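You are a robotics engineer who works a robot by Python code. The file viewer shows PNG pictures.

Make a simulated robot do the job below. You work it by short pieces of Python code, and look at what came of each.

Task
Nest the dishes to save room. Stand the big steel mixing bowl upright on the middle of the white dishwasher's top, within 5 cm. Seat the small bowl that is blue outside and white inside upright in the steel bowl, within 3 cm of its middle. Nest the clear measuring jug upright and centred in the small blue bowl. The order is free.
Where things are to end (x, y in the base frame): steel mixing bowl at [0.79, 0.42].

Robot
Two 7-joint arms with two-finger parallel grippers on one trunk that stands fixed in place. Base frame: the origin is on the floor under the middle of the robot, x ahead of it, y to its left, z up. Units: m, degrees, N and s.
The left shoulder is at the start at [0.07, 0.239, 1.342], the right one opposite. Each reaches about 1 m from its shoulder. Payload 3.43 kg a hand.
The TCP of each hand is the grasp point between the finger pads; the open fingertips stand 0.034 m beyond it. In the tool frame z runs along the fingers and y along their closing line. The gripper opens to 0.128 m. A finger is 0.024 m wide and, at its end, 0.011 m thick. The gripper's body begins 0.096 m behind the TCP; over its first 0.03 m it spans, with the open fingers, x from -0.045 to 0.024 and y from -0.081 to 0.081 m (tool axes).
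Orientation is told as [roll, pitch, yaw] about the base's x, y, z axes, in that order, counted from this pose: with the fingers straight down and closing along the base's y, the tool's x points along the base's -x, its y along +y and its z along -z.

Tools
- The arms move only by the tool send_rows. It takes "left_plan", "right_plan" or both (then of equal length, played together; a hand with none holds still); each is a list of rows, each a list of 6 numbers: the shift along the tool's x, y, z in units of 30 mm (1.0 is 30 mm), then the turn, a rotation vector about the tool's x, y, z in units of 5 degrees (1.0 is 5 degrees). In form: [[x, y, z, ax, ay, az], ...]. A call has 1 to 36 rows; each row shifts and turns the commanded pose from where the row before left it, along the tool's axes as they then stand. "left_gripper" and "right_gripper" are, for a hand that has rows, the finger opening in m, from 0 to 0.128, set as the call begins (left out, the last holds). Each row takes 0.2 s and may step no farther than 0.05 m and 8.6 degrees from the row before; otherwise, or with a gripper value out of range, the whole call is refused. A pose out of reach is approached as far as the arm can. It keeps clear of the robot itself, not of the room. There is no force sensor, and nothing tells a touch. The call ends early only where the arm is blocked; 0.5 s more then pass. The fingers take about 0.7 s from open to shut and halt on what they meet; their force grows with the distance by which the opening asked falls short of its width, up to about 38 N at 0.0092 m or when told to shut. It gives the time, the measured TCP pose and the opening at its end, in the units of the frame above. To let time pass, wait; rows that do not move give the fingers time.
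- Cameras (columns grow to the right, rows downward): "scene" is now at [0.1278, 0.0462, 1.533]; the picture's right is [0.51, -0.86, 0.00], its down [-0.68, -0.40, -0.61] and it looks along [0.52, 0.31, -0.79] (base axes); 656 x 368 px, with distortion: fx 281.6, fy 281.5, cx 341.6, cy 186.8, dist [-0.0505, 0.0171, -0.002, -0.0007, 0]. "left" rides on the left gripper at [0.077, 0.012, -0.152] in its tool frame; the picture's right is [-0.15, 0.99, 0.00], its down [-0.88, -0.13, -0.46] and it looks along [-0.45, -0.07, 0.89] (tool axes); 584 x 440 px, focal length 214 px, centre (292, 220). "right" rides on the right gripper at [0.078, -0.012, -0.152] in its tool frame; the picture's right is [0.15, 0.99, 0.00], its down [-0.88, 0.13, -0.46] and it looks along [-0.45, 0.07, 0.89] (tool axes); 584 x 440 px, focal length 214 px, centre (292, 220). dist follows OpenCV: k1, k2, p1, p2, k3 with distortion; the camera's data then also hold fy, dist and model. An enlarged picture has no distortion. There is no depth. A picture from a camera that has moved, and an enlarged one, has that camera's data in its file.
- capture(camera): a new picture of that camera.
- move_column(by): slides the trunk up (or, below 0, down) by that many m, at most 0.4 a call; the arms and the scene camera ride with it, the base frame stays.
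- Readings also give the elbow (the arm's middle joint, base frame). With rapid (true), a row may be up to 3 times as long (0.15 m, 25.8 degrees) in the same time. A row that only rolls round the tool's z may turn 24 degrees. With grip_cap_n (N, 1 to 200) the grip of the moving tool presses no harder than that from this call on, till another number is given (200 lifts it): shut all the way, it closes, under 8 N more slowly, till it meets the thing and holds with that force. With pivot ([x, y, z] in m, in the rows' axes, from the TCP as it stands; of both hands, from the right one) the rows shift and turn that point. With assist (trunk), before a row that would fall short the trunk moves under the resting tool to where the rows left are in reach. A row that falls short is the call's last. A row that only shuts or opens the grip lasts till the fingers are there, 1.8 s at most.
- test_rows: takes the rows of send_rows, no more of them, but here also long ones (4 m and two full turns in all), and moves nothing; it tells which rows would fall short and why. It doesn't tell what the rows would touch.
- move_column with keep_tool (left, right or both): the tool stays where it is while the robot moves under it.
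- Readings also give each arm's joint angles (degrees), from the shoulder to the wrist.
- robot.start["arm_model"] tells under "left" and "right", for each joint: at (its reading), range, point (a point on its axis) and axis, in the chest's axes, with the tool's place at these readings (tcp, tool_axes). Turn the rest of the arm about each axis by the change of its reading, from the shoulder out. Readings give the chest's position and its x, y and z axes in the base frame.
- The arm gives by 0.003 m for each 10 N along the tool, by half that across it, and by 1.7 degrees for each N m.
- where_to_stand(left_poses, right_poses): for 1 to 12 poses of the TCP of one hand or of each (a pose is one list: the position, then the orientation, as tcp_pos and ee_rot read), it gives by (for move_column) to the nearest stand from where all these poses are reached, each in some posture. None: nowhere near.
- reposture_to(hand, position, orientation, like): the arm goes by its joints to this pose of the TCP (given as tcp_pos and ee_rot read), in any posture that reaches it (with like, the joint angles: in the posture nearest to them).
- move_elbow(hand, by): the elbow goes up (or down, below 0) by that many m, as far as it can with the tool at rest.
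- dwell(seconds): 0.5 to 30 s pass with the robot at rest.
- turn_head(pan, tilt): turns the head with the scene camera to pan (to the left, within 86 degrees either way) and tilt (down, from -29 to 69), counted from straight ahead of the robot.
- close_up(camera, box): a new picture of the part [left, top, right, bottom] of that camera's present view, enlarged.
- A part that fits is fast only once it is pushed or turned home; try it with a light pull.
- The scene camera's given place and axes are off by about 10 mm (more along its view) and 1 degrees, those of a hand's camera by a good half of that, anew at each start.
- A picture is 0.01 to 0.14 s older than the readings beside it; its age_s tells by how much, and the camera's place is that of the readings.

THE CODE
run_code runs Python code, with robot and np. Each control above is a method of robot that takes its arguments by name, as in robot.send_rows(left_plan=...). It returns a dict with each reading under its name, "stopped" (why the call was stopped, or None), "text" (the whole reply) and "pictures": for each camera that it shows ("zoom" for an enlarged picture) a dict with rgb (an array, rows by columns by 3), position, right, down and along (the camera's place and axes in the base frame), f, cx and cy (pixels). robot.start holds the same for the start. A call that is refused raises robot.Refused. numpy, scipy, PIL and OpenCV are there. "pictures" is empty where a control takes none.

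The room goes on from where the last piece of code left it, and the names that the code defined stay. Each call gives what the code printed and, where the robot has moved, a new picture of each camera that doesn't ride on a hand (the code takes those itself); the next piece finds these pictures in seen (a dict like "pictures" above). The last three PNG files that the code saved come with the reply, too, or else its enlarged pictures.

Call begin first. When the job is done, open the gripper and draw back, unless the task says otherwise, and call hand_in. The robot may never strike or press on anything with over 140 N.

Request:
begin()

```text
The code runs in /workdir/runs/start0.
t: 0.0
left_tcp_pos: [0.4771, 0.5061, 1.2598]
left_ee_rot: [0.0, 0.0, 0.1]
left_opening: 0.128
left_joint angles: [-16.5, 115.7, 19.9, 108.5, 113.8, -83.8, 25.5]
left_elbow: [0.1554, 0.6201, 1.5197]
right_tcp_pos: [0.5171, 0.0763, 1.2289]
right_ee_rot: [0.0, 0.1, 0.0]
right_opening: 0.1278
right_joint angles: [122.8, 4.5, -111.2, 98.0, -58.2, 70.2, -98.4]
right_elbow: [0.4351, -0.2426, 1.5625]
trunk travel left (down, up): [-0.822, 0.118]
chest position: [0.0046, 0.0027, 1.3417]
chest axes: [[1.0, 0.0, -0.0034], [0.0, 1.0, -0.0021], [0.0034, 0.0021, 1.0]]
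head pan, tilt: [30.7, 52.2]
at 0 s; pictures: scene
```

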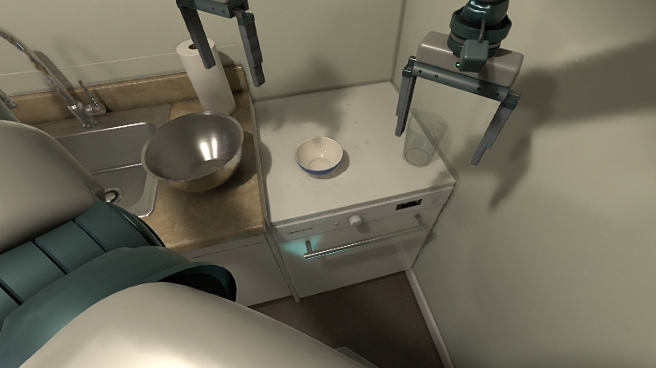

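```python
from PIL import Image
import json
print(robot.start.keys())
print({k:v for k,v in robot.start.items() if k not in ('pictures','text')})
def save(p,name,s=1):
    im=Image.fromarray(p['rgb'])
    if s!=1: im=im.resize((int(im.width*s),int(im.height*s)),Image.LANCZOS)
    im.save(name)
def info(p): return {k:(np.round(v,4).tolist() if not isinstance(v,str) else v) for k,v in p.items() if k!='rgb'}
S0=robot.start['pictures']['scene']
print(info(S0))
L0=robot.capture(camera='left')['pictures']['left']
R0=robot.capture(camera='right')['pictures']['right']
print(info(L0),info(R0))
save(L0,'l.png',2);save(R0,'r.png',2);save(S0,'s.png',2)
```

```text
dict_keys(['stopped', 'text', 't', 'left_tcp_pos', 'left_ee_rot', 'left_opening', 'left_joint angles', 'left_elbow', 'right_tcp_pos', 'right_ee_rot', 'right_opening', 'right_joint angles', 'right_elbow', 'trunk travel left (down, up)', 'chest position', 'chest axes', 'head pan, tilt', 'pictures', 'arm_model'])
{'stopped': None, 't': 0.0, 'left_tcp_pos': [0.4771, 0.5061, 1.2598], 'left_ee_rot': [0.0, 0.0, 0.1], 'left_opening': 0.128, 'left_joint angles': [-16.5, 115.7, 19.9, 108.5, 113.8, -83.8, 25.5], 'left_elbow': [0.1554, 0.6201, 1.5197], 'right_tcp_pos': [0.5171, 0.0763, 1.2289], 'right_ee_rot': [0.0, 0.1, 0.0], 'right_opening': 0.1278, 'right_joint angles': [122.8, 4.5, -111.2, 98.0, -58.2, 70.2, -98.4], 'right_elbow': [0.4351, -0.2426, 1.5625], 'trunk travel left (down, up)': [-0.822, 0.118], 'chest position': [0.0046, 0.0027, 1.3417], 'chest axes': [[1.0, 0.0, -0.0034], [0.0, 1.0, -0.0021], [0.0034, 0.0021, 1.0]], 'head pan, tilt': [30.7, 52.2], 'arm_model': {'left': {'at': [-16.52, 115.72, 19.93, 108.53, 113.77, -83.77, 25.48], 'range': [[-66.0, 170.0], [-23.0, 147.0], [-147.0, 147.0], [2.0, 144.0], [-164.0, 164.0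], [-115.0, 115.0], [-172.0, 172.0]], 'point': [[0.0654, 0.1604, 0.0009], [0.0654, 0.2366, 0.0011], [0.081, 0.3522, 0.0549], [0.1499, 0.6173, 0.1814], [0.2607, 0.5977, 0.1834], [0.4663, 0.5001, 0.1595], [0.4667, 0.5003, 0.1045]], 'axis': [[0.0, -1.0, -0.0021], [0.9597, 0.0006, -0.281], [-0.122, -0.9, -0.4185], [0.0891, 0.41, -0.9077], [-0.8985, 0.4264, 0.1044], [-0.4293, -0.9031, -0.006], [-0.0064, -0.0036, 1.0]], 'slides': [False, False, False, False, False, False, False], 'tcp': [0.4679, 0.5009, -0.0765], 'tool_axes': [[-1.0, -0.0009, -0.0064], [-0.001, 1.0, 0.0036], [0.0064, 0.0036, -1.0]]}, 'right': {'at': [122.79, 4.45, -111.23, 97.97, -58.21, 70.19, -98.39], 'range': [[-66.0, 170.0], [-23.0, 147.0], [-147.0, 147.0], [2.0, 144.0], [-164.0, 164.0], [-115.0, 115.0], [-172.0, 172.0]], 'point': [[0.0654, -0.1662, 0.0002], [0.0654, -0.2423, 0.0001], [0.1729, -0.2524, 0.0698], [0.4321, -0.2457, 0.224], [0.4753, -0.1437, 0.2042], [0.5072, 0.0696, 0.1275], [0.5075, 0.0698, 0.0725]], 'axis': [[0.0, -1.0, -0.0021], [0.5444, 0.0018, -0.8388], [0.8363, -0.0788, 0.5426], [-0.4839, 0.3593, 0.798], [0.1394, 0.9318, -0.335], [-0.9893, 0.146, -0.0054], [0.006, 0.0033, -1.0]], 'slides': [False, False, False, False, False, False, False], 'tcp': [0.5086, 0.0704, -0.1085], 'tool_axes': [[-1.0, 0.0002, -0.006], [0.0001, 1.0, 0.0033], [0.006, 0.0033, -1.0]]}}}
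{'position': [0.1278, 0.0462, 1.533], 'right': [0.5101, -0.8601, 0.0001], 'down': [-0.6815, -0.4042, -0.6101], 'along': [0.5248, 0.3112, -0.7923], 'f': 281.6, 'cx': 341.6, 'cy': 186.8, 'fy': 281.5, 'dist': [-0.0505, 0.0171, -0.002, -0.0007, 0.0], 'model': 'radial', 'age_s': 0.025}
{'position': [0.3985, 0.5185, 1.4107], 'right': [0.146, 0.9893, -0.0015], 'down': [0.881, -0.1294, 0.4552], 'along': [0.4501, -0.0677, -0.8904], 'f': 213.5, 'cx': 292.0, 'cy': 220.0, 'age_s': 0.041} {'position': [0.439, 0.064, 1.3823], 'right': [-0.147, 0.9891, -0.0018], 'down': [0.881, 0.1316, 0.4545], 'along': [0.4498, 0.0653, -0.8908], 'f': 213.5, 'cx': 292.0, 'cy': 220.0, 'age_s': 0.043}
at 0 s; pictures: l.png, r.png, s.png
```

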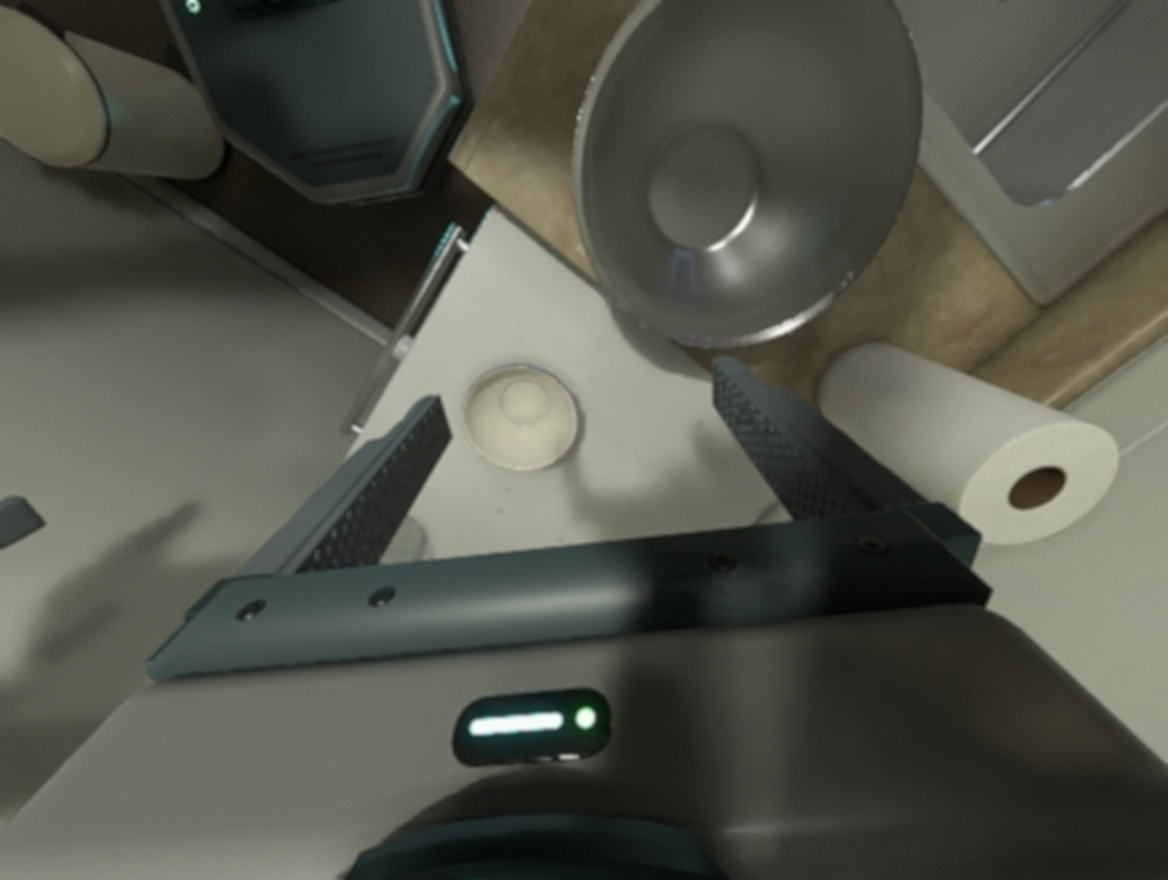

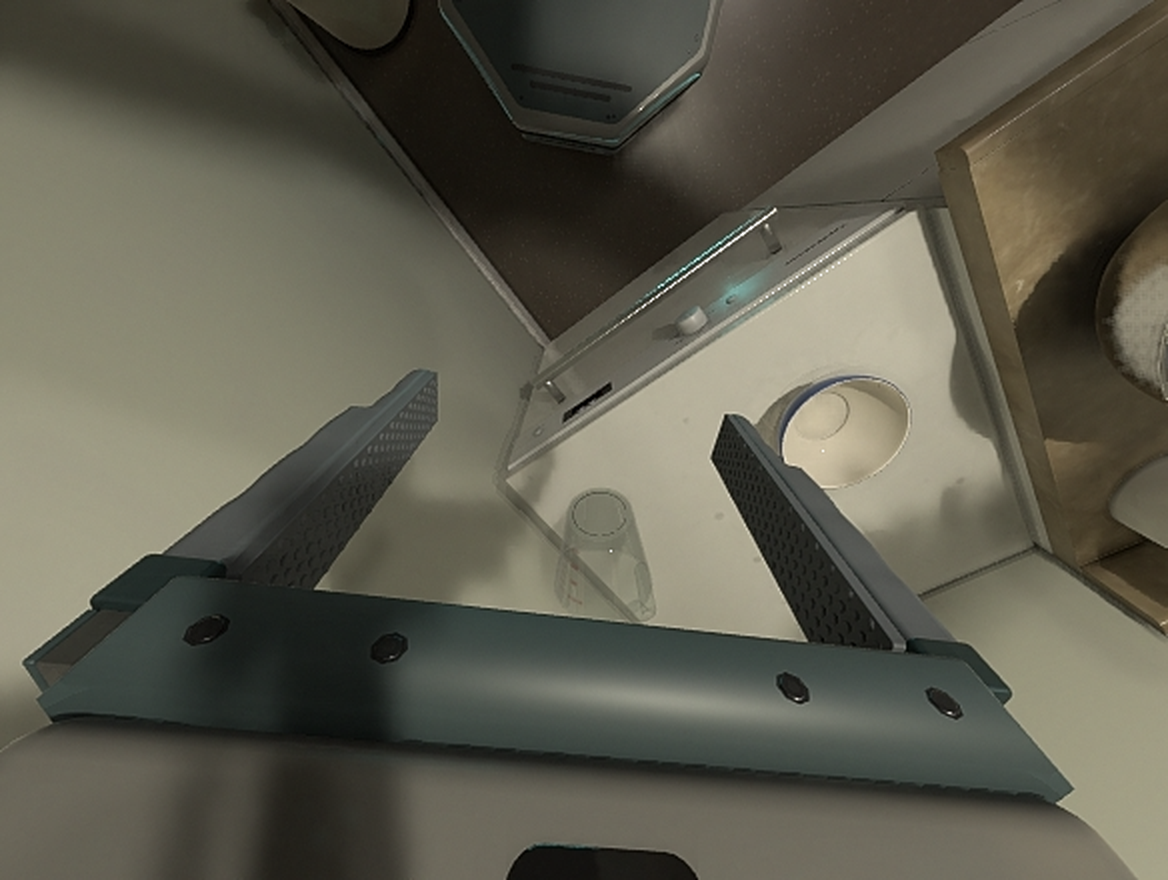

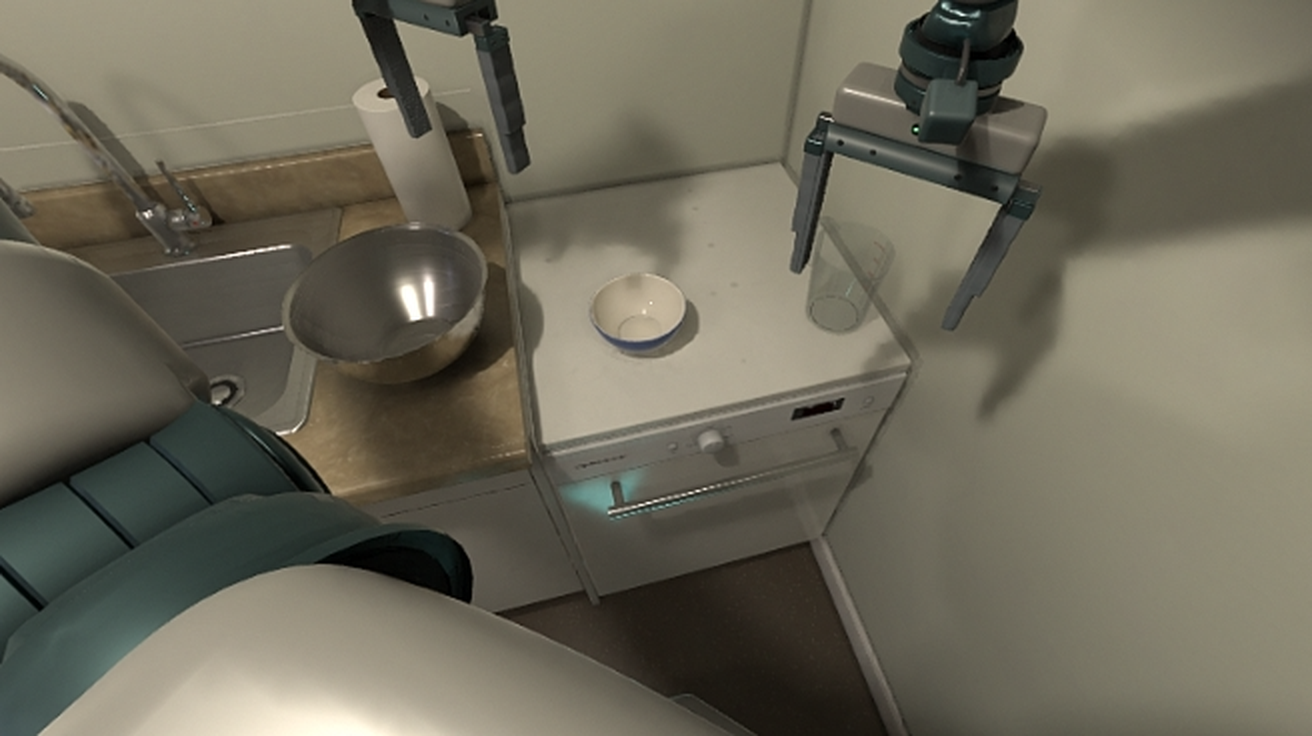

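```python
import cv2
from scipy.spatial.transform import Rotation as Rot
from scipy.optimize import least_squares
def Kof(p): return np.array([[p['f'],0,p['cx']],[0,p.get('fy',p['f']),p['cy']],[0,0,1.]])
def Rof(p): return np.array([p['right'],p['down'],p['along']],float)
def ray(p,u,v):
    d=np.array(p.get('dist') if p.get('dist') is not None else [0,0,0,0,0],float)
    n=cv2.undistortPoints(np.array([[[u,v]]],float),Kof(p),d)[0,0]
    r=Rof(p).T@np.array([n[0],n[1],1]); return np.array(p['position'],float), r/np.linalg.norm(r)
def proj(p,X):
    X=np.atleast_2d(np.array(X,float)); c=(X-np.array(p['position']))@Rof(p).T
    d=np.array(p.get('dist') if p.get('dist') is not None else [0,0,0,0,0],float)
    return cv2.projectPoints(c,np.zeros(3),np.zeros(3),Kof(p),d)[0][:,0]
def onz(p,u,v,z):
    o,r=ray(p,u,v); return o+r*(z-o[2])/r[2]
def tri(obs):
    A=np.zeros((3,3));b=np.zeros(3)
    for p,u,v in obs:
        o,r=ray(p,u,v);M=np.eye(3)-np.outer(r,r);A+=M;b+=M@o
    X=np.linalg.solve(A,b)
    return X,[round(float(np.linalg.norm(np.cross(X-ray(p,u,v)[0],ray(p,u,v)[1]))),4) for p,u,v in obs]
np.set_printoptions(precision=4,suppress=True)
print('DW front left',tri([(S0,543/2,451/2),(L0,494/2,207/2),(R0,910/2,211/2)]))
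print('DW front right',tri([(S0,908/2,366/2),(R0,508/2,472/2)]))
print('bowl bottom',tri([(S0,640/2,327/2),(L0,524/2,402/2),(R0,822/2,415/2)]))
print('jug bottom',tri([(S0,832/2,312/2),(R0,599/2,513/2)]))
print('towel top',tri([(S0,385/2,92/2),(L0,1036/2,487/2)]))
print('counter corner',tri([(S0,529/2,460/2),(L0,450/2,159/2),(R0,936/2,152/2)]))
Z1=robot.close_up(camera='scene',box=[380,90,470,180])['pictures']['zoom']
Z2=robot.close_up(camera='scene',box=[130,95,260,205])['pictures']['zoom']
Z3=robot.close_up(camera='right',box=[250,220,360,330])['pictures']['zoom']
print(info(Z1),Z1['rgb'].shape)
save(Z1,'a.png');save(Z2,'b.png');save(Z3,'c.png')
```

```text
DW front left (array([0.3699, 0.4177, 0.8425]), [0.0032, 0.0027, 0.0055])
DW front right (array([0.7634, 0.012 , 0.8636]), [0.0094, 0.0094])
bowl bottom (array([0.6086, 0.4059, 0.8725]), [0.0051, 0.0066, 0.0072])
jug bottom (array([0.8507, 0.1601, 0.8195]), [0.0112, 0.0112])
towel top (array([0.5982, 0.8057, 1.1608]), [0.0078, 0.0078])
counter corner (array([0.327 , 0.3915, 0.8943]), [0.0041, 0.0046, 0.0054])
{'position': [0.1278, 0.0462, 1.533], 'right': [0.5101, -0.8601, 0.0001], 'down': [-0.6815, -0.4042, -0.6101], 'along': [0.5248, 0.3112, -0.7923], 'f': 1149.6, 'cx': -16.7, 'cy': 400.3, 'age_s': 0.025} (373, 656, 3)
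at 0 s; pictures: a.png, b.png, c.png
```

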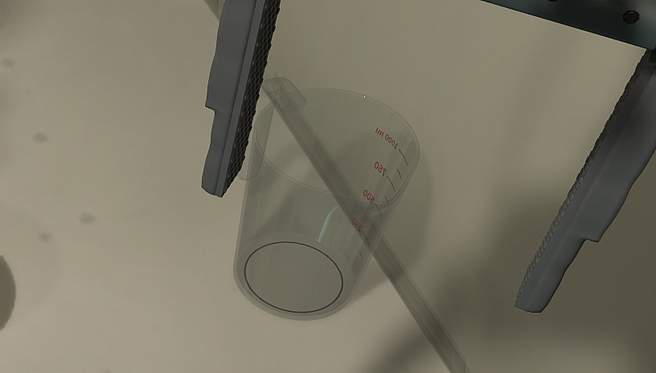

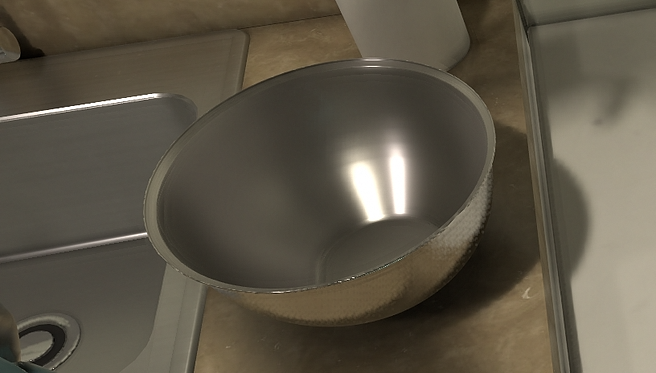

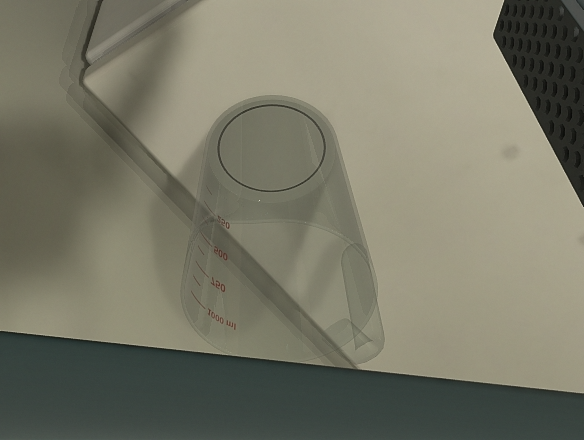

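```python
P={}
for nm,(pan,tilt) in dict(a=(30,10),b=(-30,25),c=(70,20)).items():
    r=robot.turn_head(pan=pan,tilt=tilt)
    p=r['pictures'].get('scene') or robot.capture(camera='scene')['pictures']['scene']
    P[nm]=p; save(p,nm+'.png',2); print(info(p))
print(r['text'])
```

```text
{'position': [0.149, 0.0573, 1.607], 'right': [0.4994, -0.8664, 0.0001], 'down': [-0.1535, -0.0886, -0.9842], 'along': [0.8527, 0.4915, -0.1773], 'f': 281.6, 'cx': 341.6, 'cy': 186.8, 'fy': 281.5, 'dist': [-0.0505, 0.0171, -0.002, -0.0007, 0.0], 'model': 'radial', 'age_s': 0.042}
{'position': [0.1472, -0.0494, 1.5791], 'right': [-0.4984, -0.8669, 0.0036], 'down': [-0.3692, 0.2085, -0.9057], 'along': [0.7844, -0.4527, -0.424], 'f': 281.6, 'cx': 341.6, 'cy': 186.8, 'fy': 281.5, 'dist': [-0.0505, 0.0171, -0.002, -0.0007, 0.0], 'model': 'radial', 'age_s': 0.035}
{'position': [0.0922, 0.1042, 1.5881], 'right': [0.9396, -0.3424, -0.0025], 'down': [-0.1209, -0.3249, -0.938], 'along': [0.3203, 0.8816, -0.3466], 'f': 281.6, 'cx': 341.6, 'cy': 186.8, 'fy': 281.5, 'dist': [-0.0505, 0.0171, -0.002, -0.0007, 0.0], 'model': 'radial', 'age_s': 0.052}
t: 5.3
left_tcp_pos: [0.4769, 0.5064, 1.2595]
left_ee_rot: [-0.1, 0.1, 0.1]
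left_opening: 0.128
left_joint angles: [-16.5, 115.7, 19.9, 108.5, 113.8, -83.8, 25.4]
left_elbow: [0.1554, 0.6201, 1.5197]
right_tcp_pos: [0.5171, 0.0761, 1.2291]
right_ee_rot: [0.0, 0.1, 0.0]
right_opening: 0.1278
right_joint angles: [122.8, 4.5, -111.2, 97.9, -58.2, 70.3, -98.4]
right_elbow: [0.4356, -0.2439, 1.5646]
trunk travel left (down, up): [-0.822, 0.118]
chest position: [0.0046, 0.0027, 1.3417]
chest axes: [[1.0, 0.0, -0.0034], [0.0, 1.0, -0.0021], [0.0034, 0.0021, 1.0]]
head pan, tilt: [70.0, 20.1]
at 5 s; pictures: scene, a.png, b.png, c.png
```

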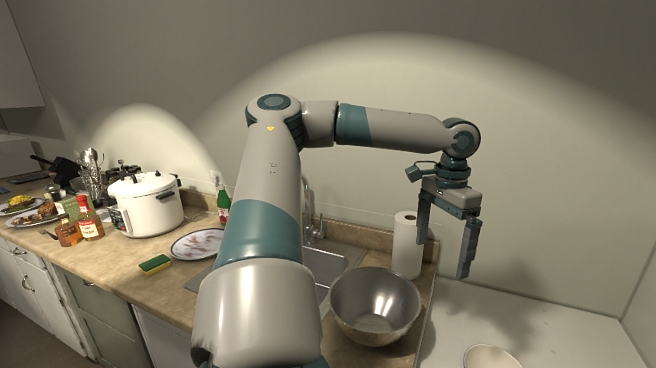

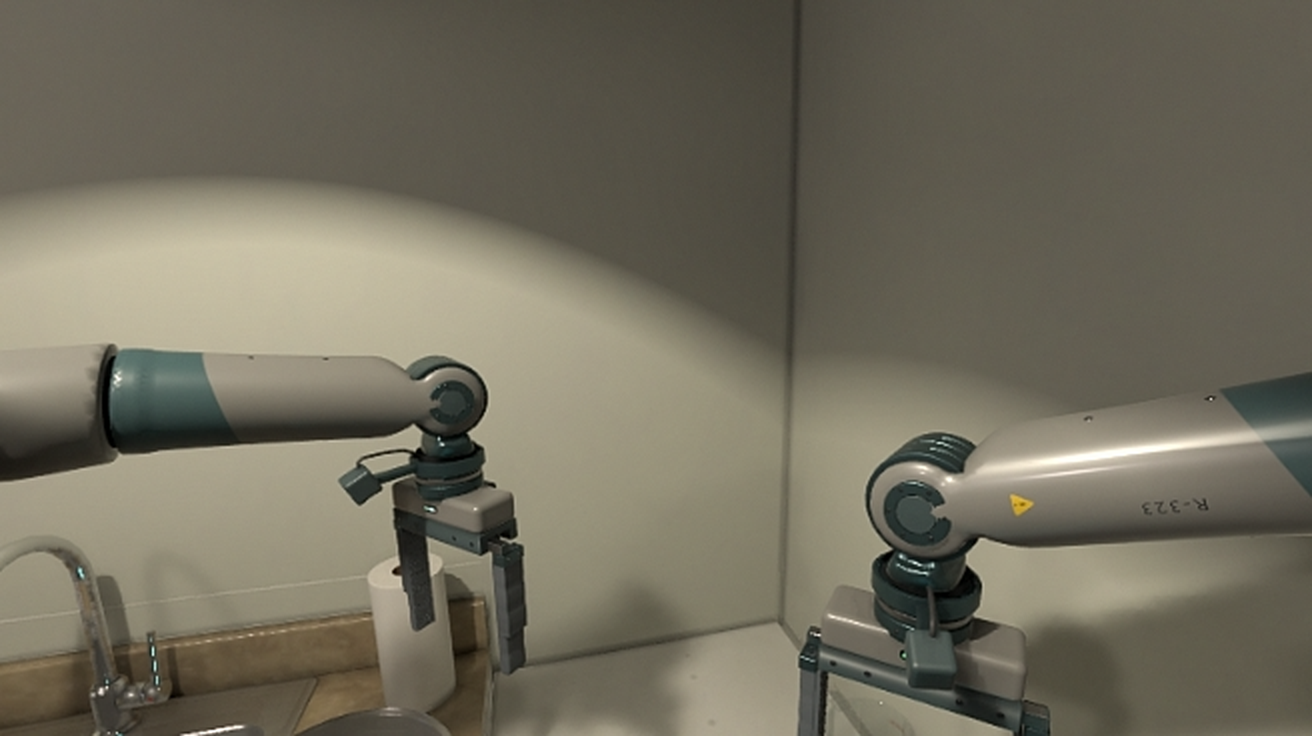

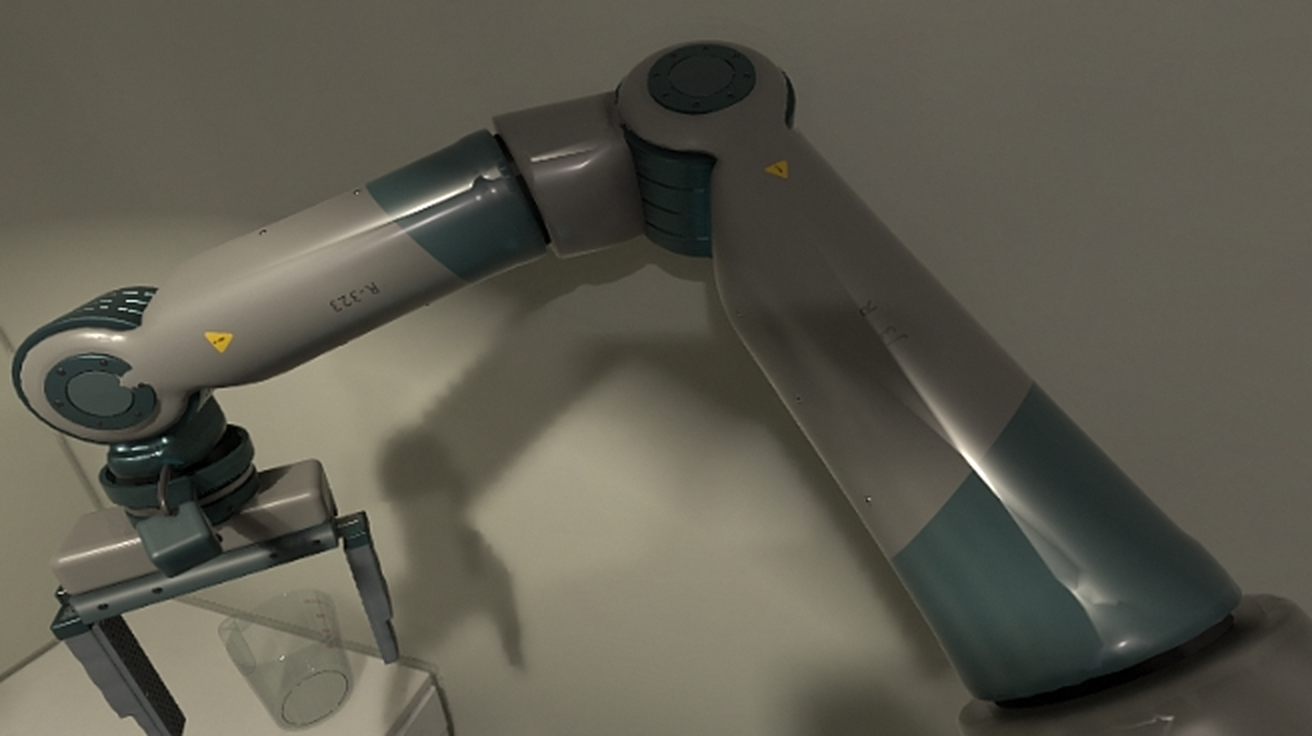

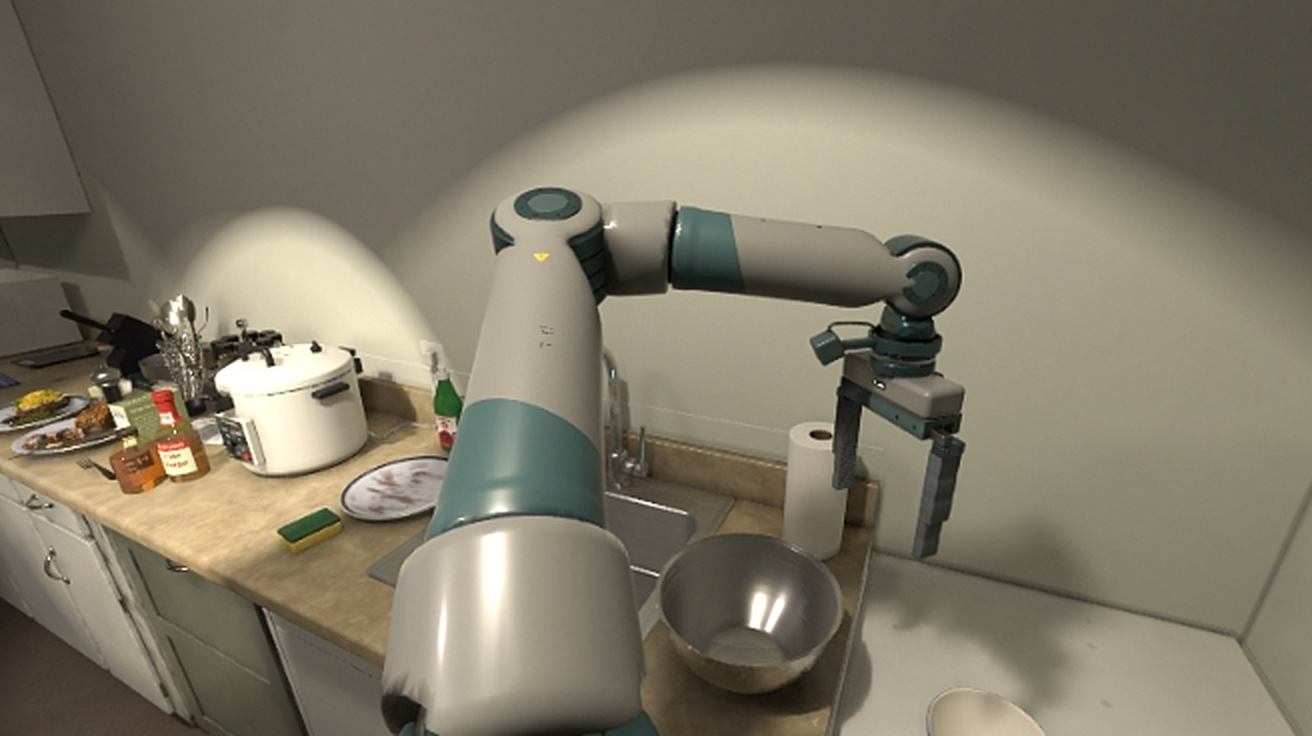

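```python
r=robot.turn_head(pan=35,tilt=45)
S1=robot.capture(camera='scene')['pictures']['scene']
def ortho(p,z,x0=0.2,x1=1.3,y0=-0.2,y1=0.95,s=0.002,grid=0.1):
    xs=np.arange(x1,x0,-s); ys=np.arange(y1,y0,-s)
    X,Y=np.meshgrid(xs,ys,indexing='ij')
    pts=np.stack([X.ravel(),Y.ravel(),np.full(X.size,z)],1)
    c=(pts-np.array(p['position']))@Rof(p).T
    a=c[:,0]/c[:,2];b=c[:,1]/c[:,2]
    if p.get('dist') is not None:
        k1,k2,p1,p2,k3=p['dist'];r2=a*a+b*b;f=1+k1*r2+k2*r2**2+k3*r2**3
        a,b=a*f+2*p1*a*b+p2*(r2+2*a*a),b*f+p1*(r2+2*b*b)+2*p2*a*b
    u=a*p['f']+p['cx'];v=b*p.get('fy',p['f'])+p['cy']
    u[c[:,2]<=0]=-10
    im=cv2.remap(p['rgb'],u.reshape(X.shape).astype(np.float32),v.reshape(X.shape).astype(np.float32),cv2.INTER_CUBIC)
    if grid:
        for g in np.arange(np.ceil(x0/grid)*grid,x1,grid):
            i=int(round((x1-g)/s)); cv2.line(im,(0,i),(im.shape[1],i),(255,255,0),1); cv2.putText(im,f'{g:.2f}',(2,i-2),0,0.35,(255,0,0),1)
        for g in np.arange(np.ceil(y0/grid)*grid,y1,grid):
            j=int(round((y1-g)/s)); cv2.line(im,(j,0),(j,im.shape[0]),(255,255,0),1); cv2.putText(im,f'{g:.2f}',(j+2,10),0,0.35,(255,0,0),1)
    return im
Image.fromarray(np.hstack([ortho(S0,0.85),ortho(R0,0.85)])).save('a.png')
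Image.fromarray(np.hstack([ortho(L0,0.85),ortho(S1,0.85)])).save('b.png')
for u,v in [(822,540),(905,735)]: print(onz(S0,u/2,v/2,0.09))
for u,v in [(548,340),(275,0)]: print(onz(R0,u/2,v/2,0.09))
```

```text
[0.7917 0.0116 0.09  ]
[ 0.4668 -0.3215  0.09  ]
[0.7706 0.0006 0.09  ]
[ 0.1043 -0.6841  0.09  ]
at 7 s; pictures: scene, a.png, b.png
```

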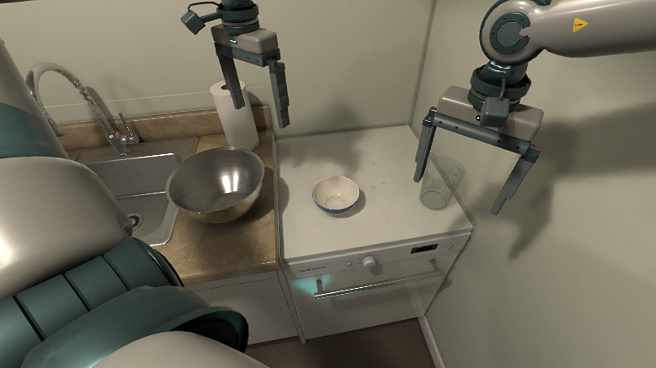

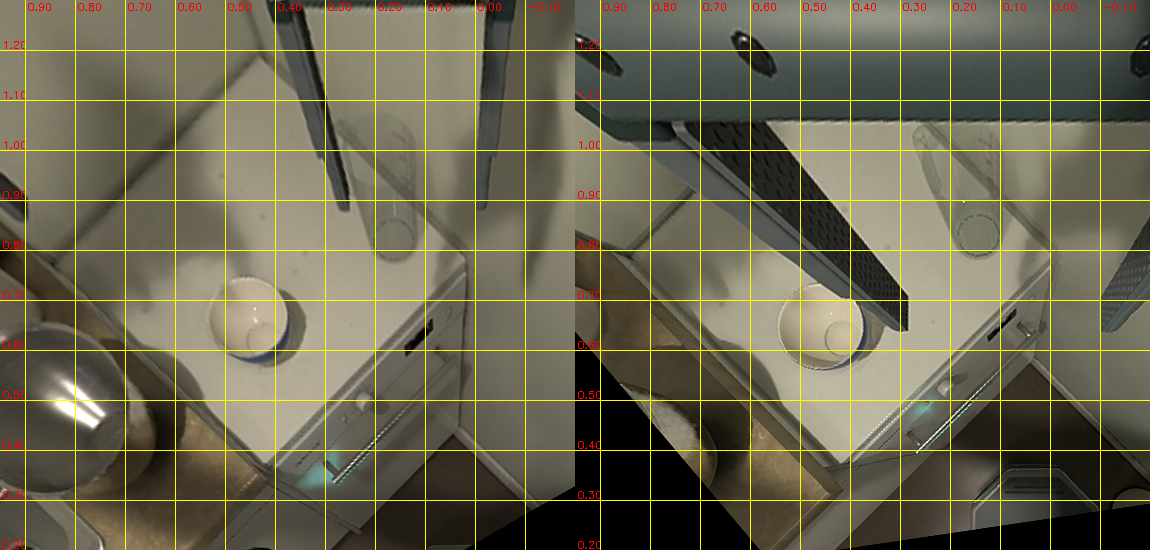

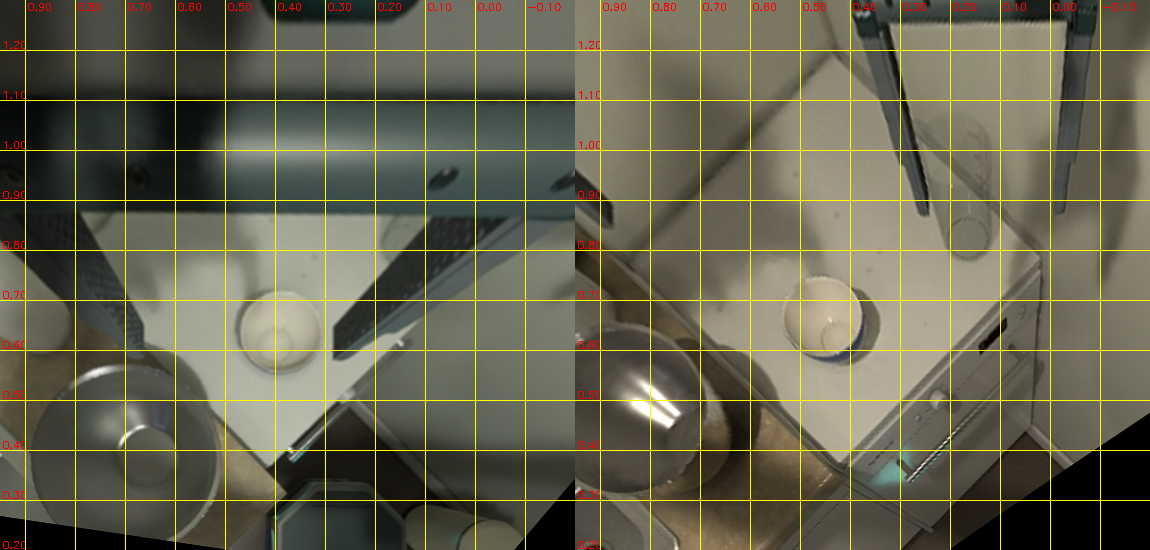

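```python
ZL1=robot.close_up(camera='left',box=[250,0,490,185])['pictures']['zoom']
ZL2=robot.close_up(camera='left',box=[215,170,305,245])['pictures']['zoom']
ZR2=robot.close_up(camera='right',box=[375,175,470,255])['pictures']['zoom']
ZS2=robot.close_up(camera='scene',box=[295,165,380,225])['pictures']['zoom']
ZS1=robot.close_up(camera='scene',box=[150,140,290,230])['pictures']['zoom']
save(ZL1,'a.png',1.5);save(ZS1,'b.png',1.5)
def pad(a,h): return np.vstack([a,np.zeros((h-a.shape[0],a.shape[1],3),np.uint8)])
print(ZL2['rgb'].shape,ZR2['rgb'].shape,ZS2['rgb'].shape)
Image.fromarray(np.hstack([pad(z['rgb'],440) for z in (ZL2,ZR2,ZS2)])).save('c.png')
```

```text
(440, 584, 3) (440, 584, 3) (373, 656, 3)
at 7 s; pictures: a.png, b.png, c.png
```

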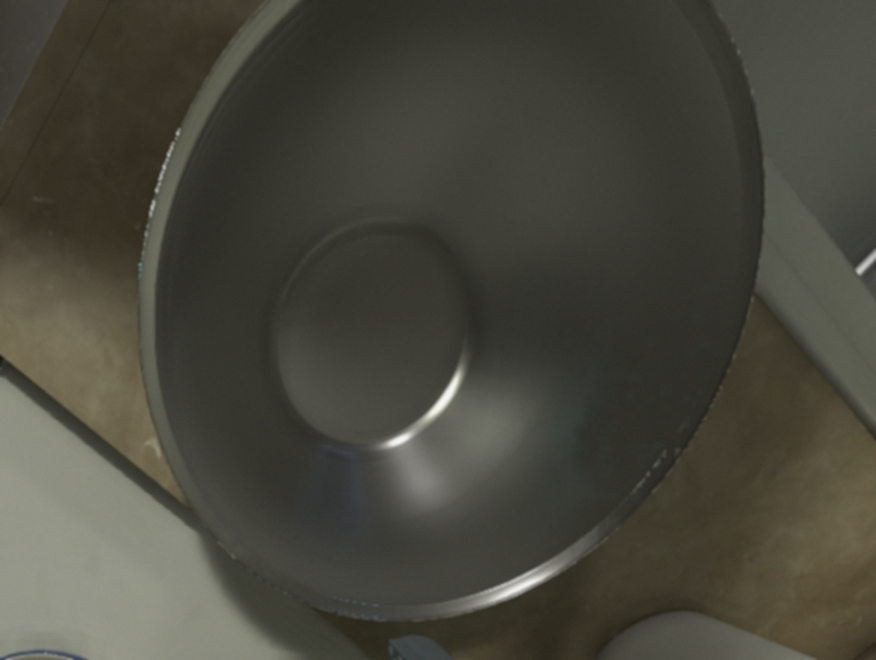

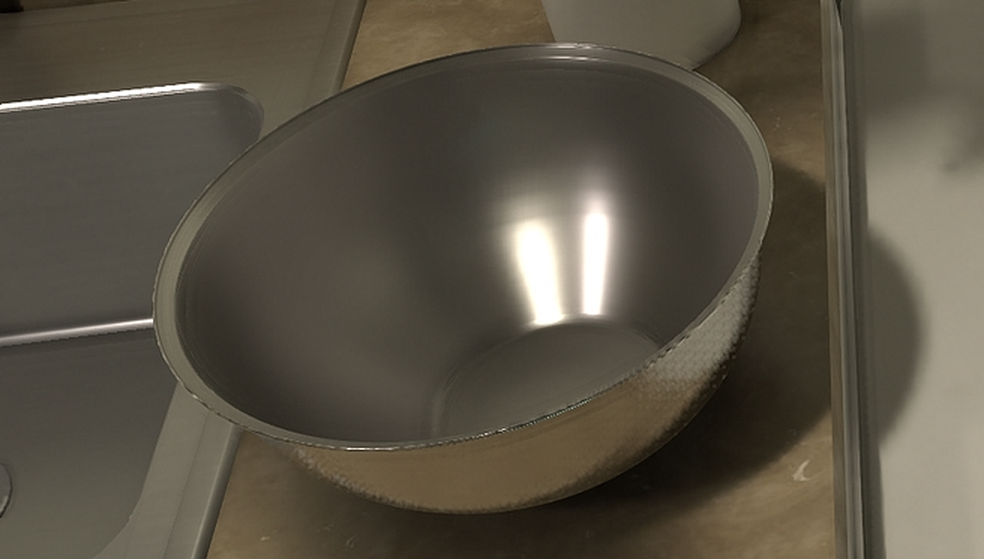

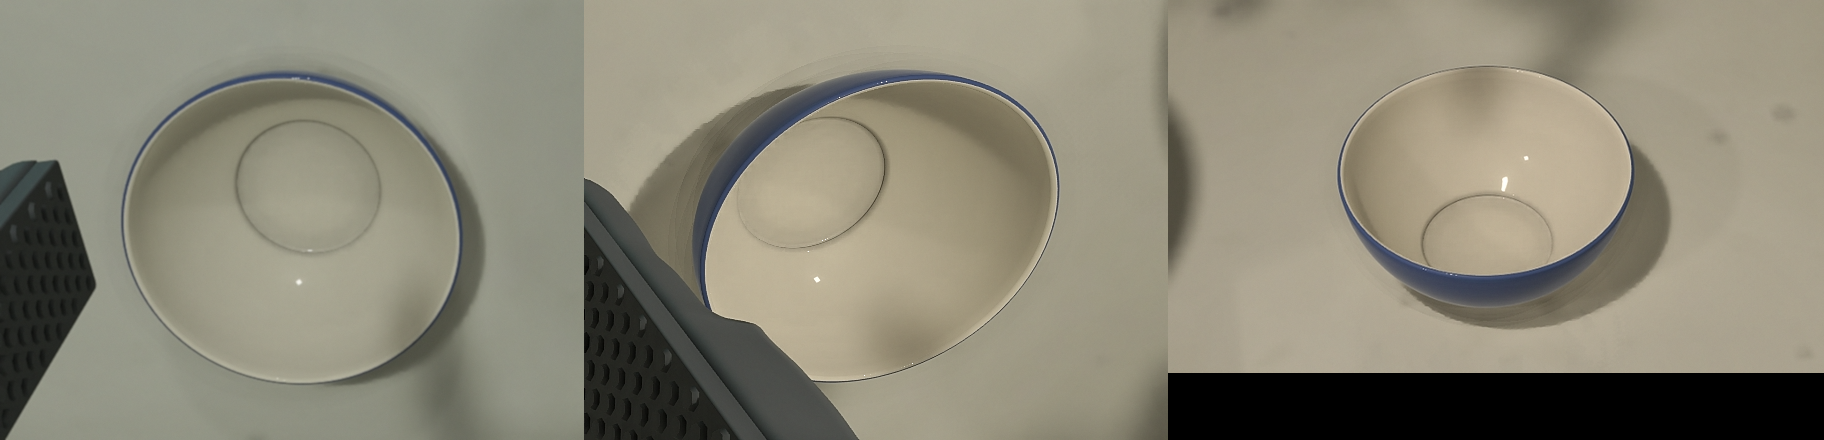

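```python
def fitc(obs,x0,fixz=None):
    def res(q):
        z=q[2] if fixz is None else fixz
        out=[]
        for p,pts in obs:
            for u,v in pts:
                X=onz(p,u,v,z); out.append(np.hypot(X[0]-q[0],X[1]-q[1])-q[3])
        return out
    s=least_squares(res,x0); 
    if fixz is not None: s.x[2]=fixz
    return np.round(s.x,4),round(float(np.sqrt(np.mean(np.square(s.fun)))),4)
sc=lambda pts,s,dx=0:[((u-dx)/s,v/s) for u,v in pts]
stL=sc([(266,0),(178,130),(140,270),(148,400),(220,545),(330,612),(400,620),(540,583),(650,495),(735,350),(764,200),(740,55),(712,0)],1.5)
stS=sc([(153,310),(165,250),(230,165),(340,92),(450,54),(560,43),(690,70),(760,135),(773,195),(755,258),(680,340),(560,413),(450,442),(350,450),(240,427),(180,385)],1.5)
print('steel rim',fitc([(ZL1,stL),(ZS1,stS)],[.4,.65,1.02,.14]))
for z in (1.02,1.04,1.06): print(z,fitc([(ZL1,stL)],[.4,.65,1.02,.14],z),fitc([(ZS1,stS)],[.4,.65,1.02,.14],z))
sbL=sc([(275,340),(300,260),(380,225),(450,255),(470,330),(445,405),(390,443),(310,425)],1.5)
for z in (0.9,0.91,0.92): print('steel bottom',fitc([(ZL1,sbL)],[.4,.65,1.02,.14],z))
bL=[(122,220),(150,135),(210,90),(290,76),(380,103),(440,165),(461,240),(440,315),(380,366),(300,384),(210,362),(145,300)]
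bR=sc([(704,270),(730,190),(800,120),(880,83),(945,77),(1020,103),(1059,185),(1030,275),(960,340),(890,372),(830,382)],1,584)
bS=sc([(1339,170),(1365,112),(1420,78),(1490,66),(1560,82),(1615,120),(1634,170),(1610,225),(1550,264),(1485,277),(1420,266),(1365,230)],1,1168)
print('small rim',fitc([(ZL2,bL),(ZR2,bR),(ZS2,bS)],[.6,.4,.92,.07]))
print('small rim LR',fitc([(ZL2,bL),(ZR2,bR)],[.6,.4,.92,.07]))
for z in (0.91,0.93): print([fitc([o],[.6,.4,.92,.07],z) for o in [(ZL2,bL),(ZR2,bR),(ZS2,bS)]])
bbL=[(236,185),(260,135),(303,120),(360,143),(381,190),(360,235),(312,252),(260,232)]
bbR=sc([(738,205),(790,248),(850,227),(885,165),(870,130),(828,117)],1,584)
print('small bottom',fitc([(ZL2,bbL),(ZR2,bbR)],[.6,.4,.87,.03]))
jS=[(244,272),(260,249),(290,242),(325,254),(343,282),(330,305),(298,312),(262,300)]
jR=[(218,150),(235,118),(272,104),(308,116),(326,146),(310,178),(272,191),(235,180)]
for z in (0.85,0.86,0.87): print('jug bottom',[fitc([o],[.8,.15,.87,.04],z) for o in [(Z1,jS),(Z3,jR)]])
jtS=[(310,88),(365,96),(405,122),(420,155),(405,188),(365,199),(310,187),(265,160),(255,130)]
jtR=[(181,295),(195,245),(230,224),(275,219),(330,233),(368,265),(378,300),(365,335),(215,350)]
for z in (0.99,1.01,1.03): print('jug top',[fitc([o],[.8,.15,.87,.04],z) for o in [(Z1,jtS),(Z3,jtR)]])
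```

```text
steel rim (array([0.386 , 0.6389, 1.04  , 0.1268]), 0.0012)
1.02 (array([0.387 , 0.6445, 1.02  , 0.1332]), 0.0003) (array([0.3951, 0.6627, 1.02  , 0.1321]), 0.0006)
1.04 (array([0.3876, 0.6381, 1.04  , 0.1264]), 0.0003) (array([0.385 , 0.6396, 1.04  , 0.1271]), 0.0006)
1.06 (array([0.3882, 0.6317, 1.06  , 0.1195]), 0.0003) (array([0.3749, 0.6164, 1.06  , 0.122 ]), 0.0006)
steel bottom (array([0.3879, 0.6436, 0.9   , 0.0566]), 0.0016)
steel bottom (array([0.3881, 0.6412, 0.91  , 0.0554]), 0.0015)
steel bottom (array([0.3883, 0.6387, 0.92  , 0.0543]), 0.0015)
small rim (array([0.6101, 0.4079, 0.9265, 0.072 ]), 0.0041)
small rim LR (array([0.6117, 0.4066, 0.9261, 0.0725]), 0.0045)
[(array([0.6127, 0.4027, 0.91  , 0.0743]), 0.0003), (array([0.6247, 0.4175, 0.91  , 0.076 ]), 0.0006), (array([0.6205, 0.42  , 0.91  , 0.0734]), 0.0006)]
[(array([0.6041, 0.4073, 0.93  , 0.0714]), 0.0003), (array([0.6168, 0.4025, 0.93  , 0.0728]), 0.0006), (array([0.6051, 0.4085, 0.93  , 0.0711]), 0.0006)]
small bottom (array([0.6131, 0.4056, 0.8637, 0.0343]), 0.0045)
jug bottom [(array([0.8197, 0.1615, 0.85  , 0.0396]), 0.0004), (array([0.8314, 0.1462, 0.85  , 0.0411]), 0.0004)]
jug bottom [(array([0.8096, 0.1598, 0.86  , 0.039 ]), 0.0004), (array([0.8241, 0.1447, 0.86  , 0.0403]), 0.0004)]
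jug bottom [(array([0.7995, 0.1581, 0.87  , 0.0384]), 0.0004), (array([0.8167, 0.1431, 0.87  , 0.0395]), 0.0004)]
jug top [(array([0.8211, 0.16  , 0.99  , 0.0595]), 0.0019), (array([0.8401, 0.1465, 0.99  , 0.0631]), 0.0023)]
jug top [(array([0.7956, 0.1558, 1.01  , 0.0573]), 0.0018), (array([0.8197, 0.1423, 1.01  , 0.0599]), 0.0022)]
jug top [(array([0.77  , 0.1516, 1.03  , 0.0551]), 0.0018), (array([0.7992, 0.1381, 1.03  , 0.0567]), 0.0021)]
at 7 s; pictures: none, as the robot has not moved
```

```python
AM=robot.start['arm_model']
D0=np.diag([-1.,1,-1])
def R_of(e): return Rot.from_euler('xyz',e,degrees=True).as_matrix()@D0
def e_of(R): return Rot.from_matrix(R@D0).as_euler('xyz',degrees=True)
ST={}
def upd(r):
    for k,v in r.items():
        if k not in('pictures','text'): ST[k]=v
    return r
upd(r)
def fk(h,q,chest=None):
    m=AM[h]; R=np.eye(3);t=np.zeros(3);pts=[]
    for i in range(7):
        p=np.array(m['point'][i]);a=np.array(m['axis'][i]);a=a/np.linalg.norm(a)
        pts.append(R@p+t)
        Ri=Rot.from_rotvec(a*np.radians(q[i]-m['at'][i])).as_matrix()
        t=R@(p-Ri@p)+t;R=R@Ri
    pts.append(R@np.array(m['tcp'])+t)
    C=np.array(ST['chest axes']).T;c=np.array(ST['chest position'] if chest is None else chest)
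    return np.array(pts)@C.T+c, C@R@np.array(m['tool_axes']).T
wall=lambda p:(0.79-(p[...,0]-p[...,1]))/np.sqrt(2)
for h in('left','right'):
    pts,R=fk(h,ST[h+'_joint angles']);print(pts,e_of(R),wall(pts))
def ik(h,pos,R,q0,elbow=None,w=0.02,chest=None):
    rg=np.array(AM[h]['range'])
    def res(q):
        pts,Rq=fk(h,q,chest)
        o=list(pts[-1]-pos)+list(0.3*Rot.from_matrix(Rq@R.T).as_rotvec())
        if elbow is not None: o+=list(w*(pts[3]-elbow))
        o+=list(1e-5*(q-q0))
        return o
    s=least_squares(res,np.clip(q0,rg[:,0]+3.1,rg[:,1]-3.1),bounds=(rg[:,0]+3,rg[:,1]-3))
    return s.x,np.linalg.norm(s.fun[:6])
q=np.array(ST['right_joint angles']);pos=np.array(ST['right_tcp_pos']);R=R_of(ST['right_ee_rot'])
for el in ([0.38,-0.2,1.62],[0.3,-0.1,1.68],[0.25,0,1.65]):
    qq,e=ik('right',pos,R,q,np.array(el));pts,_=fk('right',qq);print(np.round(qq),e,pts[3],wall(pts[3]))
print(robot.test_rows(right_plan=[[1,0,0,0,0,0]]*5)['text'])
```

```text
[[0.07   0.1631 1.342 ]
 [0.07   0.2393 1.3421]
 [0.0858 0.355  1.3955]
 [0.155  0.6205 1.5211]
 [0.2658 0.601  1.5228]
 [0.4714 0.5035 1.4985]
 [0.4716 0.5035 1.4435]
 [0.4721 0.5036 1.2625]] [ 0.0483 -0.1371  0.0231] [0.6244 0.6783 0.749  0.8877 0.7956 0.5813 0.5812 0.5809]
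[[ 0.07   -0.1635  1.342 ]
 [ 0.07   -0.2396  1.3421]
 [ 0.1777 -0.2494  1.4115]
 [ 0.4374 -0.2421  1.5649]
 [ 0.4806 -0.1402  1.5448]
 [ 0.5122  0.073   1.4676]
 [ 0.5124  0.073   1.4126]
 [ 0.5129  0.073   1.2316]] [-0.0127 -0.1612  0.0003] [0.3935 0.3397 0.2566 0.0781 0.1197 0.248  0.248  0.2476]
[ 134.   -2. -126.   97.  -42.   58. -111.] 3.1552476108928867e-06 [ 0.3923 -0.1955  1.6228] 0.1429656140013793
[ 146.  -14. -144.   97.  -13.   48. -134.] 1.7236526541070618e-05 [ 0.3233 -0.1146  1.6658] 0.24894691123461918
[ 146.  -14. -144.   97.  -13.   48. -134.] 7.63362146930618e-05 [ 0.3233 -0.1145  1.6658] 0.24905229925753322
every row is in reach
at 7 s; pictures: scene
```

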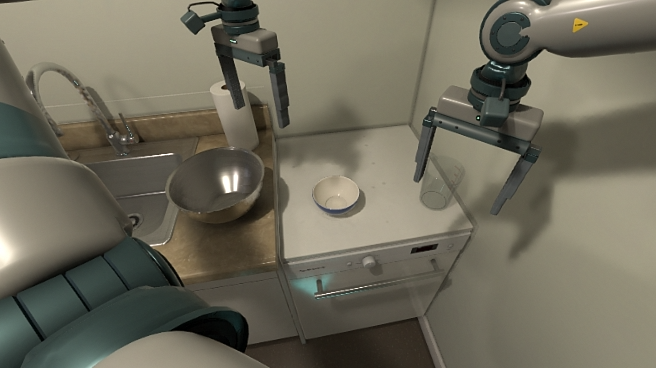

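```python
def show(h='left'):
    s=f"{h} t={ST['t']} pos={ST[h+'_tcp_pos']} rot={ST[h+'_ee_rot']} open={ST[h+'_opening']} q={ST[h+'_joint angles']} elbow={ST[h+'_elbow']} chestz={ST['chest position'][2]} stopped={ST['stopped']}"
    if h=='right': s+=f" elbow-wall={wall(np.array(ST['right_elbow'])):.3f}"
    print(s)
def cur(h='left'): return np.array(ST[h+'_tcp_pos'],float),R_of(ST[h+'_ee_rot'])
def mkrows(p0,R0,p1,R1,step=0.02,astep=4.0,ease=True):
    rv=Rot.from_matrix(R0.T@R1).as_rotvec()
    n=max(1,int(np.ceil(max(np.linalg.norm(p1-p0)/step,np.degrees(np.linalg.norm(rv))/astep))))
    w=np.ones(n)
    if ease and n>=2: w=np.r_[0.35,0.7,np.ones(max(n-2,0)),0.7,0.35] if n>2 else np.array([.5,1,.5])
    s=np.r_[0,np.cumsum(w)/w.sum()]
    rows=[]
    for a,b in zip(s[:-1],s[1:]):
        Ra=R0@Rot.from_rotvec(rv*a).as_matrix()
        rows.append(list(Ra.T@((p1-p0)*(b-a))/0.03)+list(np.degrees(rv*(b-a))/5))
    return [[float(x) for x in r] for r in rows]
def plan(h,p,R=None,**k):
    p0,R0=cur(h)
    if R is None: R=R0
    R=np.array(R,float)
    if R.shape==(3,): R=R_of(R)
    return mkrows(p0,R0,np.array(p,float),R,**k)
def go(h,p,R=None,grip=None,step=0.02,astep=4.0,test=True,quiet=False,**kw):
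    rows=plan(h,p,R,step=step,astep=astep)
    if test and len(rows)<=36:
        t=robot.test_rows(**{h+'_plan':rows})['text']
        if 'every row is in reach' not in t: print('TEST:',t); raise RuntimeError('not in reach')
    for i in range(0,len(rows),36):
        a={h+'_plan':rows[i:i+36]}
        if grip is not None: a[h+'_gripper']=grip
        r=upd(robot.send_rows(**a,**kw))
        if r['stopped']: print(r['text']); raise RuntimeError('stopped')
    if not quiet: show(h)
    return r
def grip(h,g,n=4,**kw):
    r=upd(robot.send_rows(**{h+'_plan':[[0]*6]*n,h+'_gripper':g},**kw)); show(h); return r
def cap(c): return robot.capture(camera=c)['pictures'][c]
def zoom(c,box): return robot.close_up(camera=c,box=[int(round(b)) for b in box])['pictures']['zoom']
r=upd(robot.move_elbow(hand='right',by=0.07)); show('right')
```

```text
right t=7.9 pos=[0.5164, 0.0747, 1.2292] rot=[0.0, 0.1, 0.0] open=0.1278 q=[135.8, -3.0, -128.4, 98.0, -39.1, 56.0, -112.4] elbow=[0.3812, -0.1912, 1.6341] chestz=1.3419 stopped=None elbow-wall=0.154
at 8 s; pictures: scene
```

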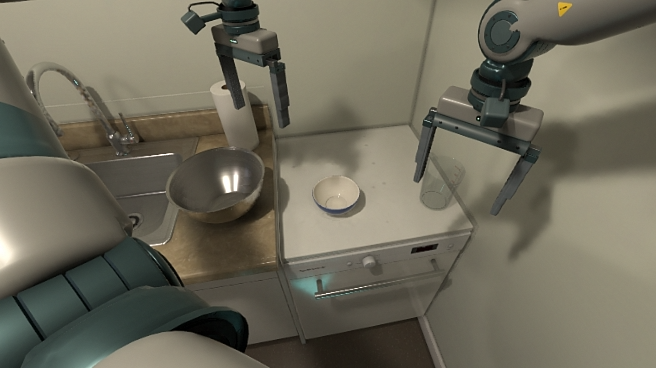

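```python
V=[]
def view(c='left'):
    p=cap(c); p['tcp']=cur(c); return p
go('left',[0.60,0.44,1.17],[0,0,0]); V.append(view())
go('left',[0.62,0.46,1.15],[0,-15,-55]); V.append(view())
go('left',[0.55,0.50,1.19],[0,0,55]); V.append(view())
for n,p in zip('abc',V): save(p,n+'.png',2)
```

```text
left t=11.4 pos=[0.5994, 0.4384, 1.1713] rot=[-0.1, 0.1, 0.0] open=0.128 q=[-44.7, 131.7, 29.1, 96.1, 118.2, -66.1, 26.1] elbow=[0.299, 0.5478, 1.5301] chestz=1.3416 stopped=None
left t=15.1 pos=[0.6203, 0.4598, 1.1516] rot=[0.2, -14.7, -55.0] open=0.128 q=[-51.6, 119.6, 39.9, 93.3, 116.3, -61.7, -35.9] elbow=[0.2615, 0.6016, 1.4692] chestz=1.3416 stopped=None
left t=21.3 pos=[0.5491, 0.5005, 1.1908] rot=[-0.5, 0.3, 54.8] open=0.128 q=[-32.5, 125.9, 18.0, 99.9, 118.2, -67.1, 74.8] elbow=[0.2367, 0.5808, 1.5433] chestz=1.3414 stopped=None
at 21 s; pictures: scene, a.png, b.png, c.png
```

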